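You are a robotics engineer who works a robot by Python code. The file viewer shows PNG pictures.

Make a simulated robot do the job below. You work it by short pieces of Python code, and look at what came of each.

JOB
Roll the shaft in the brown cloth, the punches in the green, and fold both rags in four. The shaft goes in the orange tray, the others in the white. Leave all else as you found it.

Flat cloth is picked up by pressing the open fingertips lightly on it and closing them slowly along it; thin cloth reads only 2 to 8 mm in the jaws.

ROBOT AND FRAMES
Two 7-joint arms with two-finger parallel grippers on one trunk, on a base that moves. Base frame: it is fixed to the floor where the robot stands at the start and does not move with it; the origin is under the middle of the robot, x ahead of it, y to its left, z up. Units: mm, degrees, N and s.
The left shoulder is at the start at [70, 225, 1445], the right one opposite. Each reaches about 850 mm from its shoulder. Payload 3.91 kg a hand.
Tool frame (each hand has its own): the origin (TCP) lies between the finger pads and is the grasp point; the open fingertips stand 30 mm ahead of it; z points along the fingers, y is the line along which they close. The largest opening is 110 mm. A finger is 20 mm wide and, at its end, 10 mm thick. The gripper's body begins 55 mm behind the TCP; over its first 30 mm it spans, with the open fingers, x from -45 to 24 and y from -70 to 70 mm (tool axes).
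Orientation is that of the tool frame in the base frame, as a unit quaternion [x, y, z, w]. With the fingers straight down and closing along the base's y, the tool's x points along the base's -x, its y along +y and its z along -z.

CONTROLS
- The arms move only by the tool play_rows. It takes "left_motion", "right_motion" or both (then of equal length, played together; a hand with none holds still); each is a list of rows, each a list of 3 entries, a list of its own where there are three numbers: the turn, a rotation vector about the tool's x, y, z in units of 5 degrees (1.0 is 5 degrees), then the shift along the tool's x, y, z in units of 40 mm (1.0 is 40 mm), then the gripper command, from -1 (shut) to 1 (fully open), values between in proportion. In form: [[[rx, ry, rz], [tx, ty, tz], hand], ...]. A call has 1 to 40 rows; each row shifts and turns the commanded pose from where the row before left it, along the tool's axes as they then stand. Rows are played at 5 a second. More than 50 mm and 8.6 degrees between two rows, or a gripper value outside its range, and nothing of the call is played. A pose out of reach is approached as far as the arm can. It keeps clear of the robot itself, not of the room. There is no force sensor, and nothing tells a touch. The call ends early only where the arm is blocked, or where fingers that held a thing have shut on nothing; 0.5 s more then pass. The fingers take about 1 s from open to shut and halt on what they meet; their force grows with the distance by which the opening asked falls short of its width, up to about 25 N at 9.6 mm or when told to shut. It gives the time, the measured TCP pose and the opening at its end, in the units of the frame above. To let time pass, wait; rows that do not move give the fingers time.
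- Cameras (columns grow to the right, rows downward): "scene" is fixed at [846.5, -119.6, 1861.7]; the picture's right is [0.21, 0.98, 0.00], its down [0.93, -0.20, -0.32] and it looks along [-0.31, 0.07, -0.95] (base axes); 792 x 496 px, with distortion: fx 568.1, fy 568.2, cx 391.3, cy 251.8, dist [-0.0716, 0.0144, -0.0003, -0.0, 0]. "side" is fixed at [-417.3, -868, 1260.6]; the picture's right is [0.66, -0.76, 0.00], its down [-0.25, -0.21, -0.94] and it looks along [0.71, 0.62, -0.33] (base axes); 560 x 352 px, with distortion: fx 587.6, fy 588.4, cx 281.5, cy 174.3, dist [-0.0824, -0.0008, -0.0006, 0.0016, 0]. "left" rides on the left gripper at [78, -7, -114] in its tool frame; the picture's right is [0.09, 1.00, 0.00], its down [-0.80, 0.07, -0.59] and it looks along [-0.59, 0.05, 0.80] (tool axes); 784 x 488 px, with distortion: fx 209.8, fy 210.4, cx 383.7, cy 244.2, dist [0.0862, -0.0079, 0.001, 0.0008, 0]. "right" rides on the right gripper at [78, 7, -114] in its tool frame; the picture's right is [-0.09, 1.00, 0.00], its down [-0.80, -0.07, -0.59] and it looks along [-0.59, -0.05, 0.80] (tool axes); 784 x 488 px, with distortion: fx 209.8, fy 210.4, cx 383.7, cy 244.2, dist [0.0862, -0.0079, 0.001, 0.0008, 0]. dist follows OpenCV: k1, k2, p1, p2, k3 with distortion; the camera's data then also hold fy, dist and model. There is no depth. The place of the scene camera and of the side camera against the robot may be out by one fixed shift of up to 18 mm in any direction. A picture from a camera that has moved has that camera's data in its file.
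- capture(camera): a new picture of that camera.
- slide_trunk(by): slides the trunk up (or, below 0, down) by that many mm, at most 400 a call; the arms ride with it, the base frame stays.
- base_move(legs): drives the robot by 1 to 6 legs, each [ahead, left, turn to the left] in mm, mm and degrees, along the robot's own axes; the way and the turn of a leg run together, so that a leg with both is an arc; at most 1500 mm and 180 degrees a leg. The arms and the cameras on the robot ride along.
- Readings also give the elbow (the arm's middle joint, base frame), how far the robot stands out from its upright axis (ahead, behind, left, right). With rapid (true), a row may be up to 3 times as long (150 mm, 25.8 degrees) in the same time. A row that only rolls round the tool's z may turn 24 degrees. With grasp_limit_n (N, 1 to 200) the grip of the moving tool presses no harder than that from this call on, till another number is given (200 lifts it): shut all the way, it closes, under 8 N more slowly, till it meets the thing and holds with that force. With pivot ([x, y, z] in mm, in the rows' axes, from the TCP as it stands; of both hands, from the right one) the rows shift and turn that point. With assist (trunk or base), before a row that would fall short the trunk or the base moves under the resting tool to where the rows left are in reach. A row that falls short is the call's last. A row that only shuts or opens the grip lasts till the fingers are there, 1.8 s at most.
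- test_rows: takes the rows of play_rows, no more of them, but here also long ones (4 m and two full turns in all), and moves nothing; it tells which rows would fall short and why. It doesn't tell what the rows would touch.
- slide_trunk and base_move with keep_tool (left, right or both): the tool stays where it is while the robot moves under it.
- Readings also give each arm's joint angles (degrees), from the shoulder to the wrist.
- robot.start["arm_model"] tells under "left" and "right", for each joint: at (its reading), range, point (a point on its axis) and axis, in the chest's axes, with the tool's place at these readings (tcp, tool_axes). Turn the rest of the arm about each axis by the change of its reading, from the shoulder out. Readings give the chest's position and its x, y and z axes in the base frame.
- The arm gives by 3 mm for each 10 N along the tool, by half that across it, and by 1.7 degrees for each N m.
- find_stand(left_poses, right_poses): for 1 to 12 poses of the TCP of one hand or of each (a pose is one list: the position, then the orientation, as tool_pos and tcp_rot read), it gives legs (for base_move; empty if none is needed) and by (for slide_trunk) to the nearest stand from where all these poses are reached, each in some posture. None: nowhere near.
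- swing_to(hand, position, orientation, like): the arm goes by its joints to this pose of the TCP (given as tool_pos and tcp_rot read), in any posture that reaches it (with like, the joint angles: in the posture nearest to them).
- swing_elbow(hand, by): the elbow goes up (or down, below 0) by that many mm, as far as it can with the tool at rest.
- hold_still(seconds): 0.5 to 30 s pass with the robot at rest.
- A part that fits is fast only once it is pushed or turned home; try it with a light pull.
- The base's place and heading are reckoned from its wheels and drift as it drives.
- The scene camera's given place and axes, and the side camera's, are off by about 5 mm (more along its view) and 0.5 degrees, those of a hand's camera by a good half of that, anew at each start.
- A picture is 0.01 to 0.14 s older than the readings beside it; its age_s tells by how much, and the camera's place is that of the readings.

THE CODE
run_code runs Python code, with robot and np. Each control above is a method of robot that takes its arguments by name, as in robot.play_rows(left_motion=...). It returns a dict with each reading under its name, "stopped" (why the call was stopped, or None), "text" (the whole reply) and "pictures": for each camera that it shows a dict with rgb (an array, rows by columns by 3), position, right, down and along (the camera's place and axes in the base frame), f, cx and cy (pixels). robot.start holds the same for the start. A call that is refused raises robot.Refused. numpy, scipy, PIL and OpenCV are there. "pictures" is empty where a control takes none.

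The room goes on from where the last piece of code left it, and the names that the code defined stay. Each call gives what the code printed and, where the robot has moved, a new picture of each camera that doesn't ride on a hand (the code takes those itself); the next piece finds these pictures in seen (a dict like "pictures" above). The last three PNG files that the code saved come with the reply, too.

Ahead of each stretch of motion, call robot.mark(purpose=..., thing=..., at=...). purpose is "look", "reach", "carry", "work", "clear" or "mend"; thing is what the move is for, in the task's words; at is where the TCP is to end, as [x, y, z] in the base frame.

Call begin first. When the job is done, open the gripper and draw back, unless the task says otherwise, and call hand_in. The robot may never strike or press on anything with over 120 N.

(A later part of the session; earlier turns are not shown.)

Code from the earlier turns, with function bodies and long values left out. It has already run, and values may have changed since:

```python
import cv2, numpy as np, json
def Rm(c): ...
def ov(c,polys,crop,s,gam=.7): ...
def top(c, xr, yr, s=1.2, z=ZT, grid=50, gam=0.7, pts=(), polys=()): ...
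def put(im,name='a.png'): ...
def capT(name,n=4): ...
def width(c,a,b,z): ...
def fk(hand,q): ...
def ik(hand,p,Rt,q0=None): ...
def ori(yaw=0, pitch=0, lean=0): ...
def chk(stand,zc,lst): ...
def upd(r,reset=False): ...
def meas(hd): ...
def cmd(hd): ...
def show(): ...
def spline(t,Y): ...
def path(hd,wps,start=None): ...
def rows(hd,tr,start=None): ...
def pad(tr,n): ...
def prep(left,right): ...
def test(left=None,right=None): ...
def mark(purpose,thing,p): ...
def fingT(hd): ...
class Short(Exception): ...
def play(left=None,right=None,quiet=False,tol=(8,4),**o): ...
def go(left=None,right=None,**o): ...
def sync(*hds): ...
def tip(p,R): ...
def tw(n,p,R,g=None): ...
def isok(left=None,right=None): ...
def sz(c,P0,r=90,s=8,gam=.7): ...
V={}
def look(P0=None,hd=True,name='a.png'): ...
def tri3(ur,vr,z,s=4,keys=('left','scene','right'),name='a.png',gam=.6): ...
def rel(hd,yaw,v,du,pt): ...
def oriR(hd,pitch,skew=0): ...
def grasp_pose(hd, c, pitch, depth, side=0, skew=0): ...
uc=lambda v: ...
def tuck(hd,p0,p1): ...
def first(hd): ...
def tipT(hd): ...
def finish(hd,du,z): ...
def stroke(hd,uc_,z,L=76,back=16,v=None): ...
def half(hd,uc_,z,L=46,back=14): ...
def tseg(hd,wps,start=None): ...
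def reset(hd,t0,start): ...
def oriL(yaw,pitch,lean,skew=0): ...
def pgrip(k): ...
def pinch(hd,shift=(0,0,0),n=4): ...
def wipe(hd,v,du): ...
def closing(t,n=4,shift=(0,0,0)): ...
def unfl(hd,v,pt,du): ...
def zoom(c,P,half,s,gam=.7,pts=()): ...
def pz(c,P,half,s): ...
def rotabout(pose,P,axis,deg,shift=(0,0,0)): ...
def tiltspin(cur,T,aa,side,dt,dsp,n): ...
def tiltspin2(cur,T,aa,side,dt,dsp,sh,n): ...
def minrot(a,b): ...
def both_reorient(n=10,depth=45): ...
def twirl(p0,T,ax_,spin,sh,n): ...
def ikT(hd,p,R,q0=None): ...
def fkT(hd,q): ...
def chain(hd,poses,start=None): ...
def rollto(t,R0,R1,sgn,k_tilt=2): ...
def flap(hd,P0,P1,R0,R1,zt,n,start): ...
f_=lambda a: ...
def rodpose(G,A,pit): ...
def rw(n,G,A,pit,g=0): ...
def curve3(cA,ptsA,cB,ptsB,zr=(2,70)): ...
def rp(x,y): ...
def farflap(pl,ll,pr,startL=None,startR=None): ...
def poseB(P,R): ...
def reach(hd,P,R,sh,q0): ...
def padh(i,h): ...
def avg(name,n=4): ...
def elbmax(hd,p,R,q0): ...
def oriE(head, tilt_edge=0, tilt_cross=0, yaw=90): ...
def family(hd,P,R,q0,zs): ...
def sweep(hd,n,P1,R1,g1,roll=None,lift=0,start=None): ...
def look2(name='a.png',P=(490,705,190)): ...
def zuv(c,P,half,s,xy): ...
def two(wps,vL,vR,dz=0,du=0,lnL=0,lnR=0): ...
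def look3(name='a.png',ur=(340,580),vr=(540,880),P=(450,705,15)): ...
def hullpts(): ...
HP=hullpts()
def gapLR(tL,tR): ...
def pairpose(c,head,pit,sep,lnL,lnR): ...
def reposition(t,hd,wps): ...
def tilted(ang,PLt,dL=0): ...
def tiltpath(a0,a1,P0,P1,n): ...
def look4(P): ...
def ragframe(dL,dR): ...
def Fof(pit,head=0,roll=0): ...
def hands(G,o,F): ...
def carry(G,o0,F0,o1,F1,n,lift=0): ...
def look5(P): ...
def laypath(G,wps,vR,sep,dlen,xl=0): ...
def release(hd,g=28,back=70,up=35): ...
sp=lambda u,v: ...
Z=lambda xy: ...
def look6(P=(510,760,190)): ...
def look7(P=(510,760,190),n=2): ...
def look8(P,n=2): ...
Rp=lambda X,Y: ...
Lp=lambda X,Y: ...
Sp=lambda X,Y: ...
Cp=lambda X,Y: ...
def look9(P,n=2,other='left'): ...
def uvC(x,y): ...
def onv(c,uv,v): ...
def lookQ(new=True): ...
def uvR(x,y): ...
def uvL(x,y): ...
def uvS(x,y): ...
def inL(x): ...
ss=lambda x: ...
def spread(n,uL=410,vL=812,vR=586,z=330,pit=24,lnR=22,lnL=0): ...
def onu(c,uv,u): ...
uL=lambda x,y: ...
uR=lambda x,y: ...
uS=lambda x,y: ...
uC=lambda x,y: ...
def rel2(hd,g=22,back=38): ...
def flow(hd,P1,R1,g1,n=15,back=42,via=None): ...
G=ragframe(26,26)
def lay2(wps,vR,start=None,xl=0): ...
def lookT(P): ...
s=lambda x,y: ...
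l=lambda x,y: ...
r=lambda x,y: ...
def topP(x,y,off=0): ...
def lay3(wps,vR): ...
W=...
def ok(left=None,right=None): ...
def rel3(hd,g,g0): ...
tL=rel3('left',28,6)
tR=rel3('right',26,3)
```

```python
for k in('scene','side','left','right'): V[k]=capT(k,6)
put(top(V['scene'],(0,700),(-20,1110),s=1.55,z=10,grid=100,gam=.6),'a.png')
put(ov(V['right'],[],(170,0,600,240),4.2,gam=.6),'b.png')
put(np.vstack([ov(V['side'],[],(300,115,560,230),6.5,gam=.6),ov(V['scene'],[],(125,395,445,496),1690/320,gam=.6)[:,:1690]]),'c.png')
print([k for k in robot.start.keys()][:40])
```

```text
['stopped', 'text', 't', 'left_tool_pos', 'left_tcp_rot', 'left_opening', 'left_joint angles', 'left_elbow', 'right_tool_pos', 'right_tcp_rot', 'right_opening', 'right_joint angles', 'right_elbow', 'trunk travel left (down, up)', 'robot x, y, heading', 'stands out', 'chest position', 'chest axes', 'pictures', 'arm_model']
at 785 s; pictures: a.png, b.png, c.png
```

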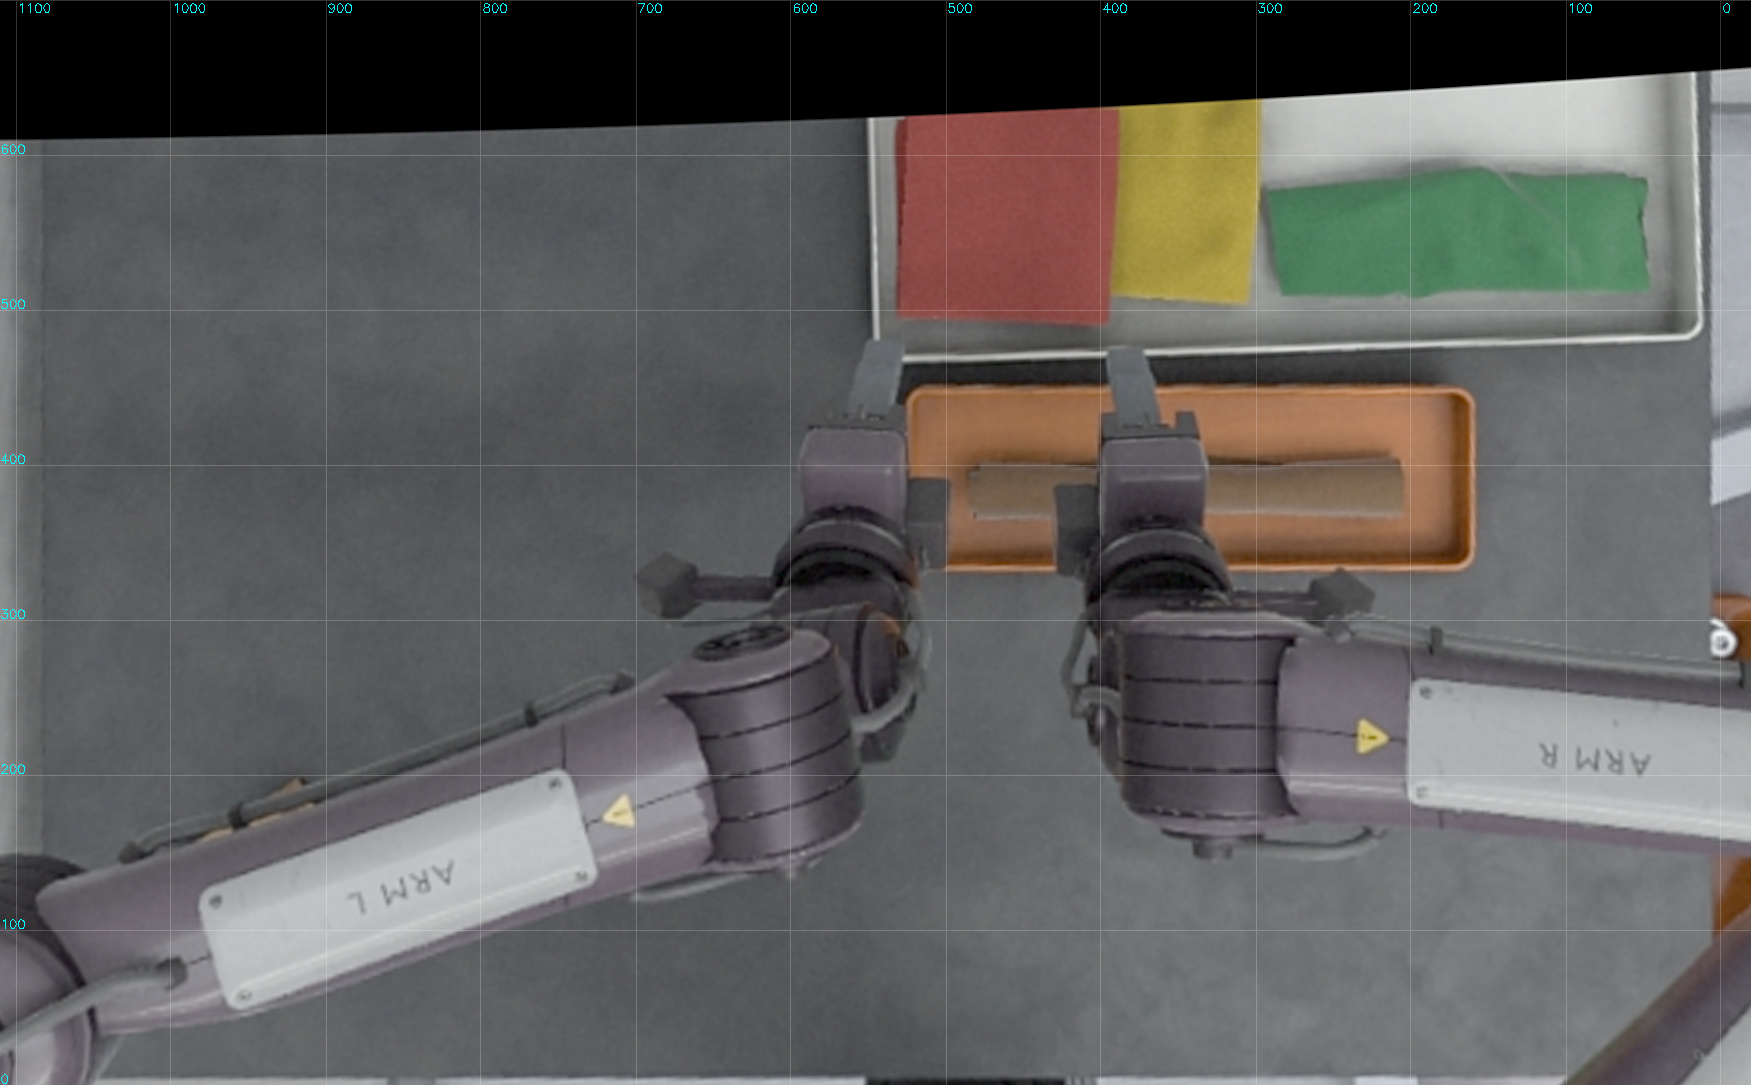

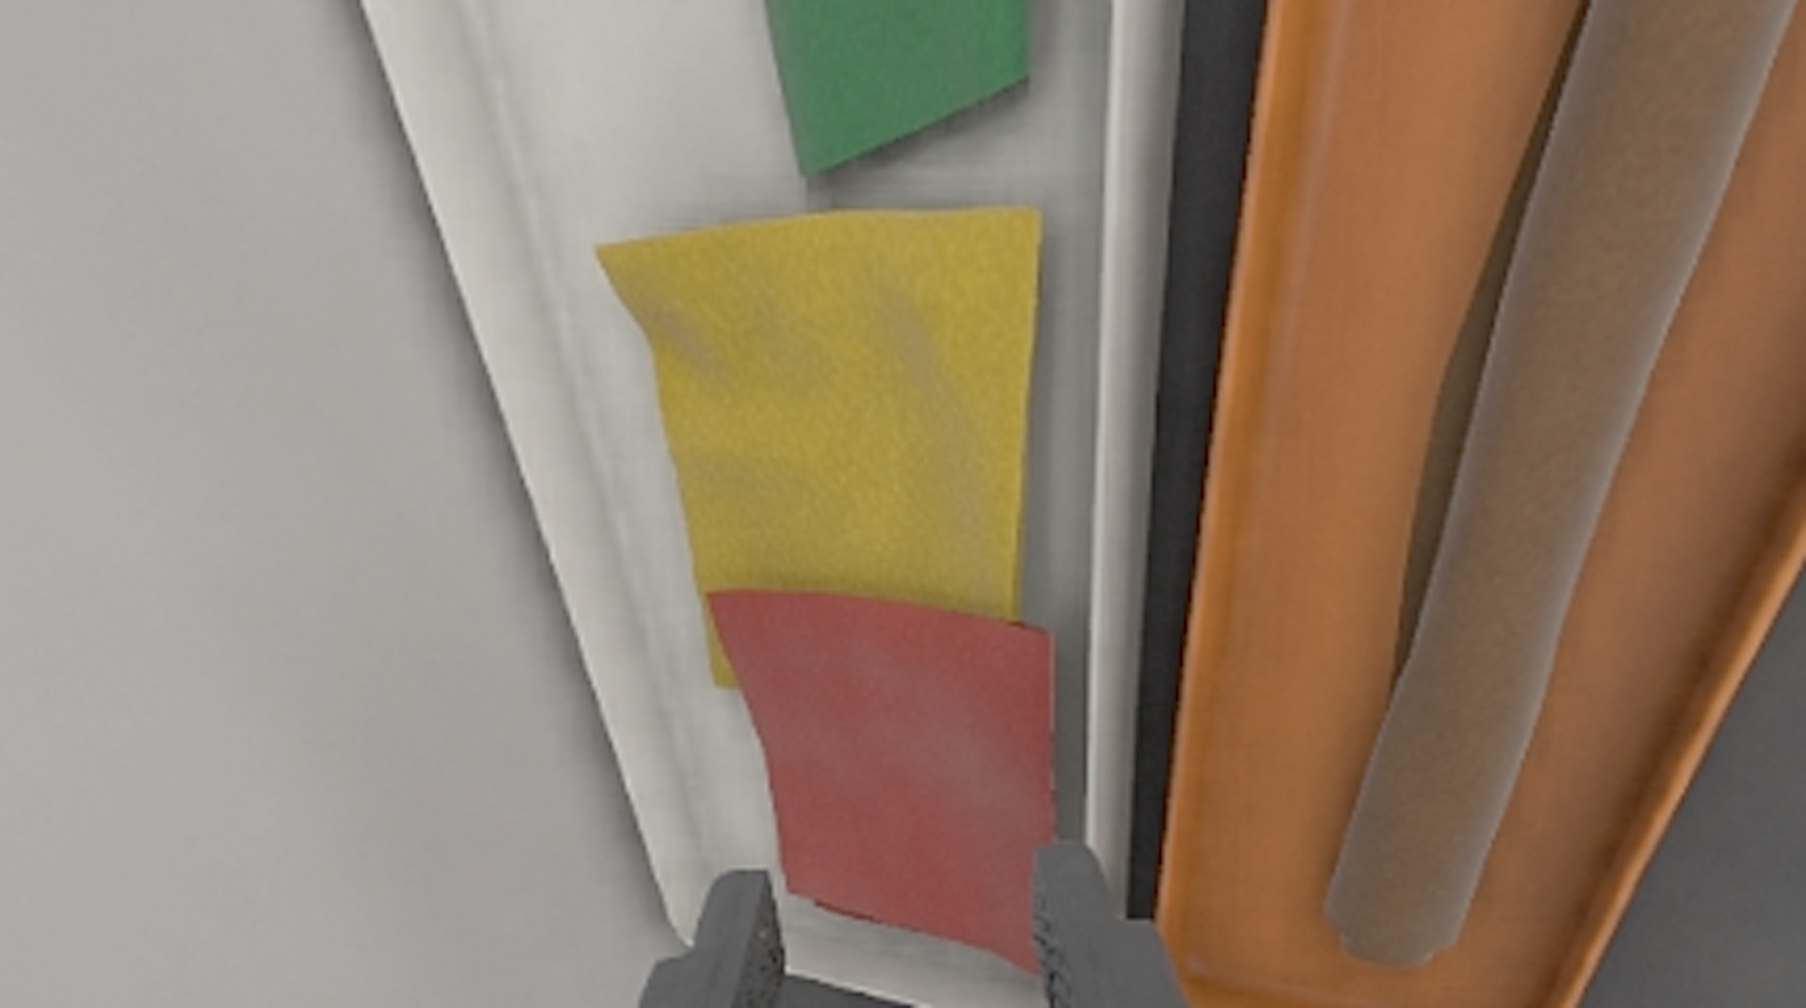

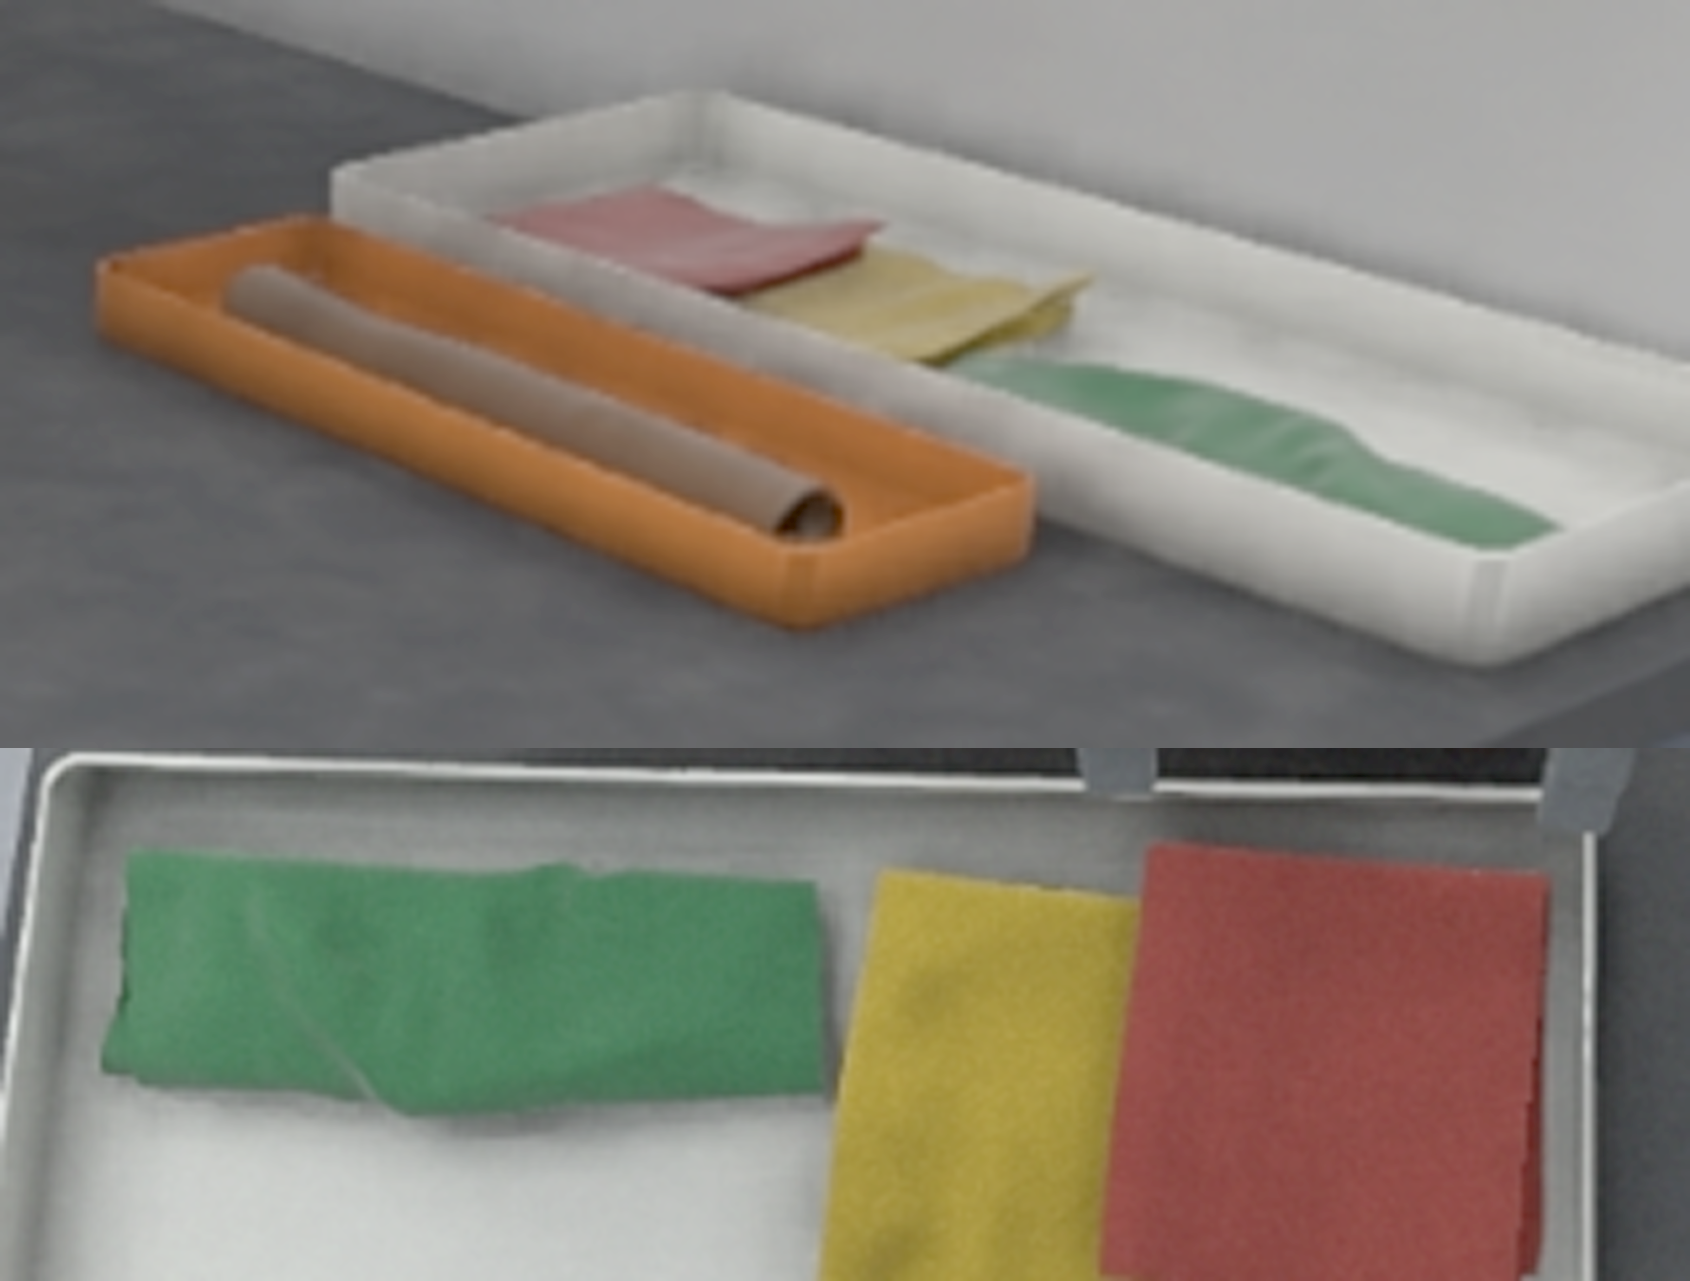

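```python
S0=robot.start['pictures'];print(S0.keys())
g_=lambda im:(255*(im/255.)**.7).astype(np.uint8)
put(np.hstack([g_(S0['scene']['rgb']),g_(V['scene']['rgb'])]),'a.png')
put(cv2.resize(np.hstack([g_(S0['side']['rgb']),g_(V['side']['rgb'])]),None,fx=1.6,fy=1.6,interpolation=cv2.INTER_CUBIC),'b.png')
put(np.hstack([g_(V['left']['rgb']),g_(V['right']['rgb'])]),'c.png')
```

```text
dict_keys(['scene', 'right', 'left', 'side'])
at 785 s; pictures: a.png, b.png, c.png
```

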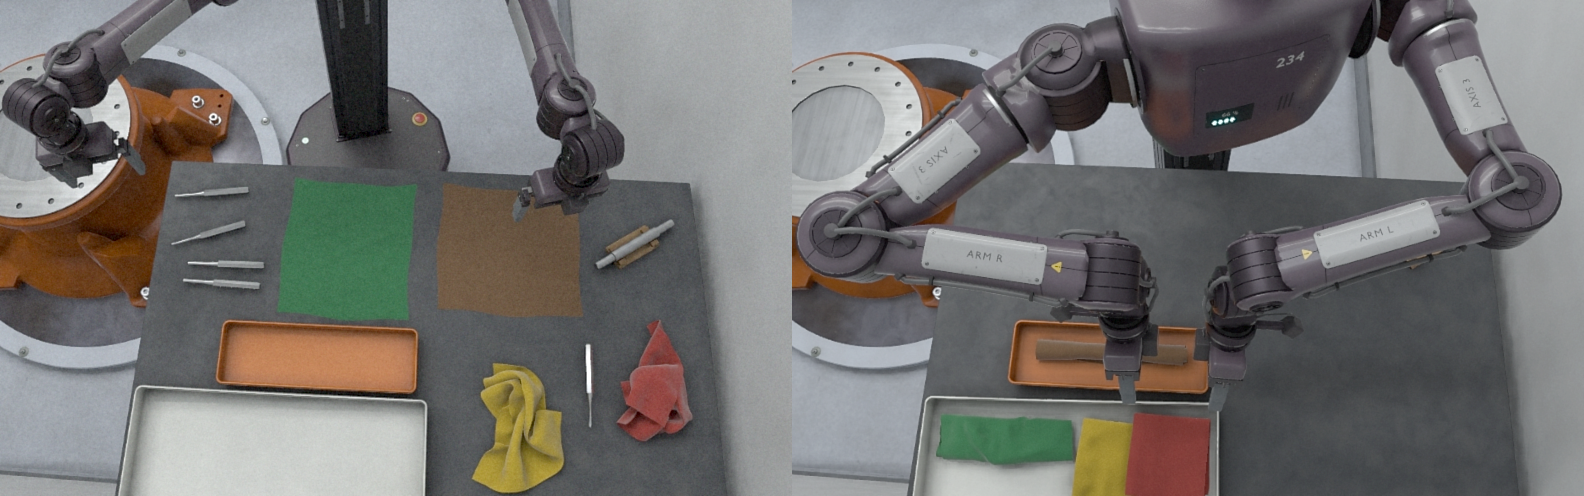

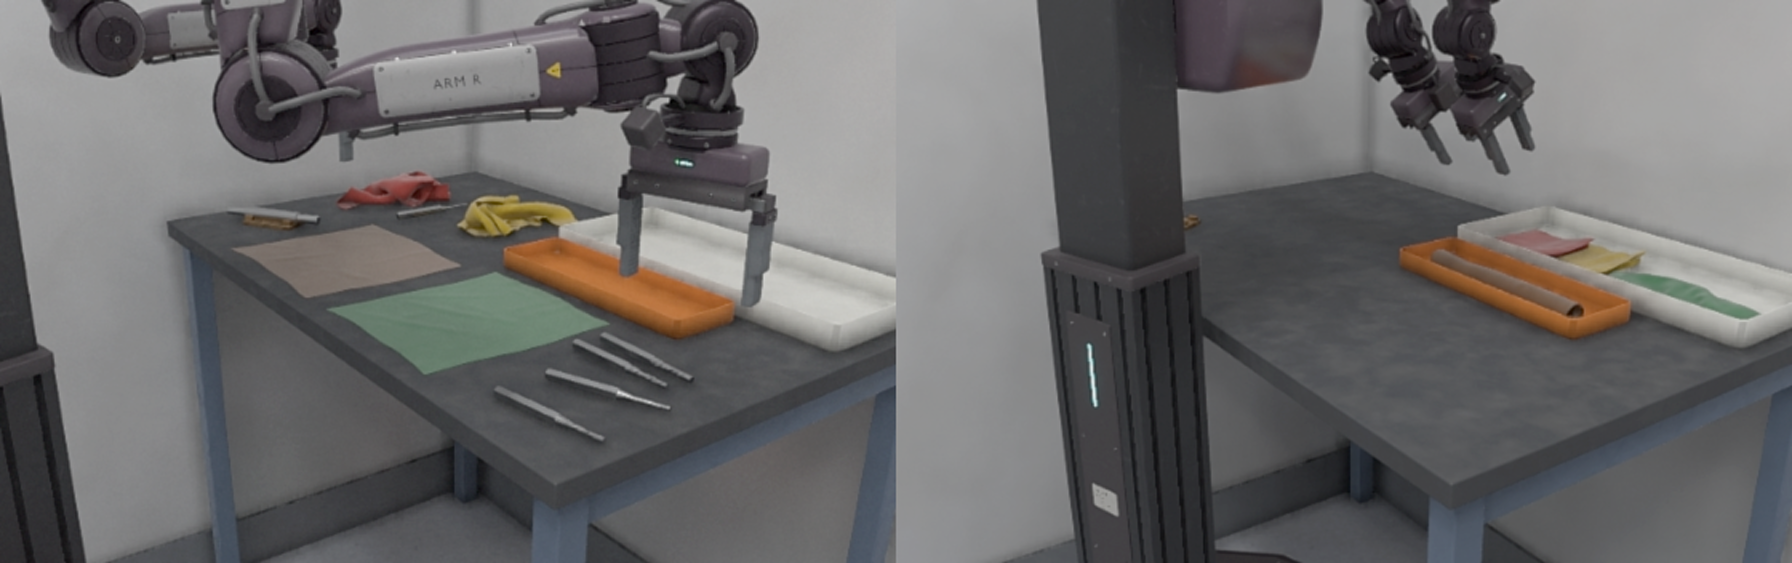

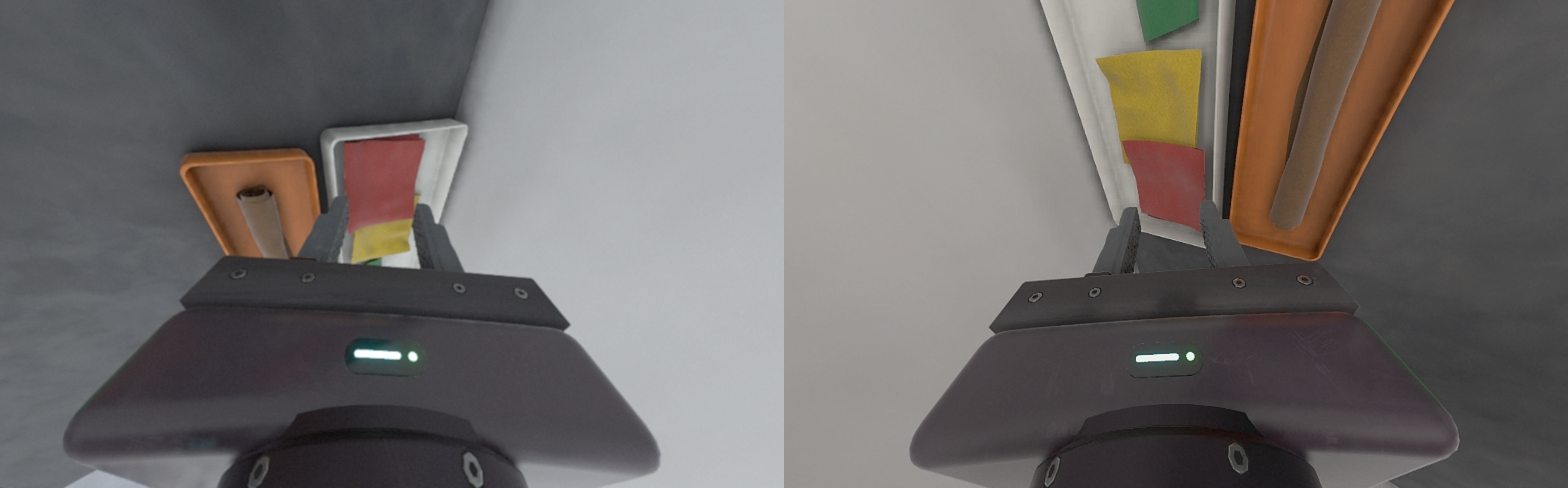

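Request:
hand_in()

```text
Handed in.
```

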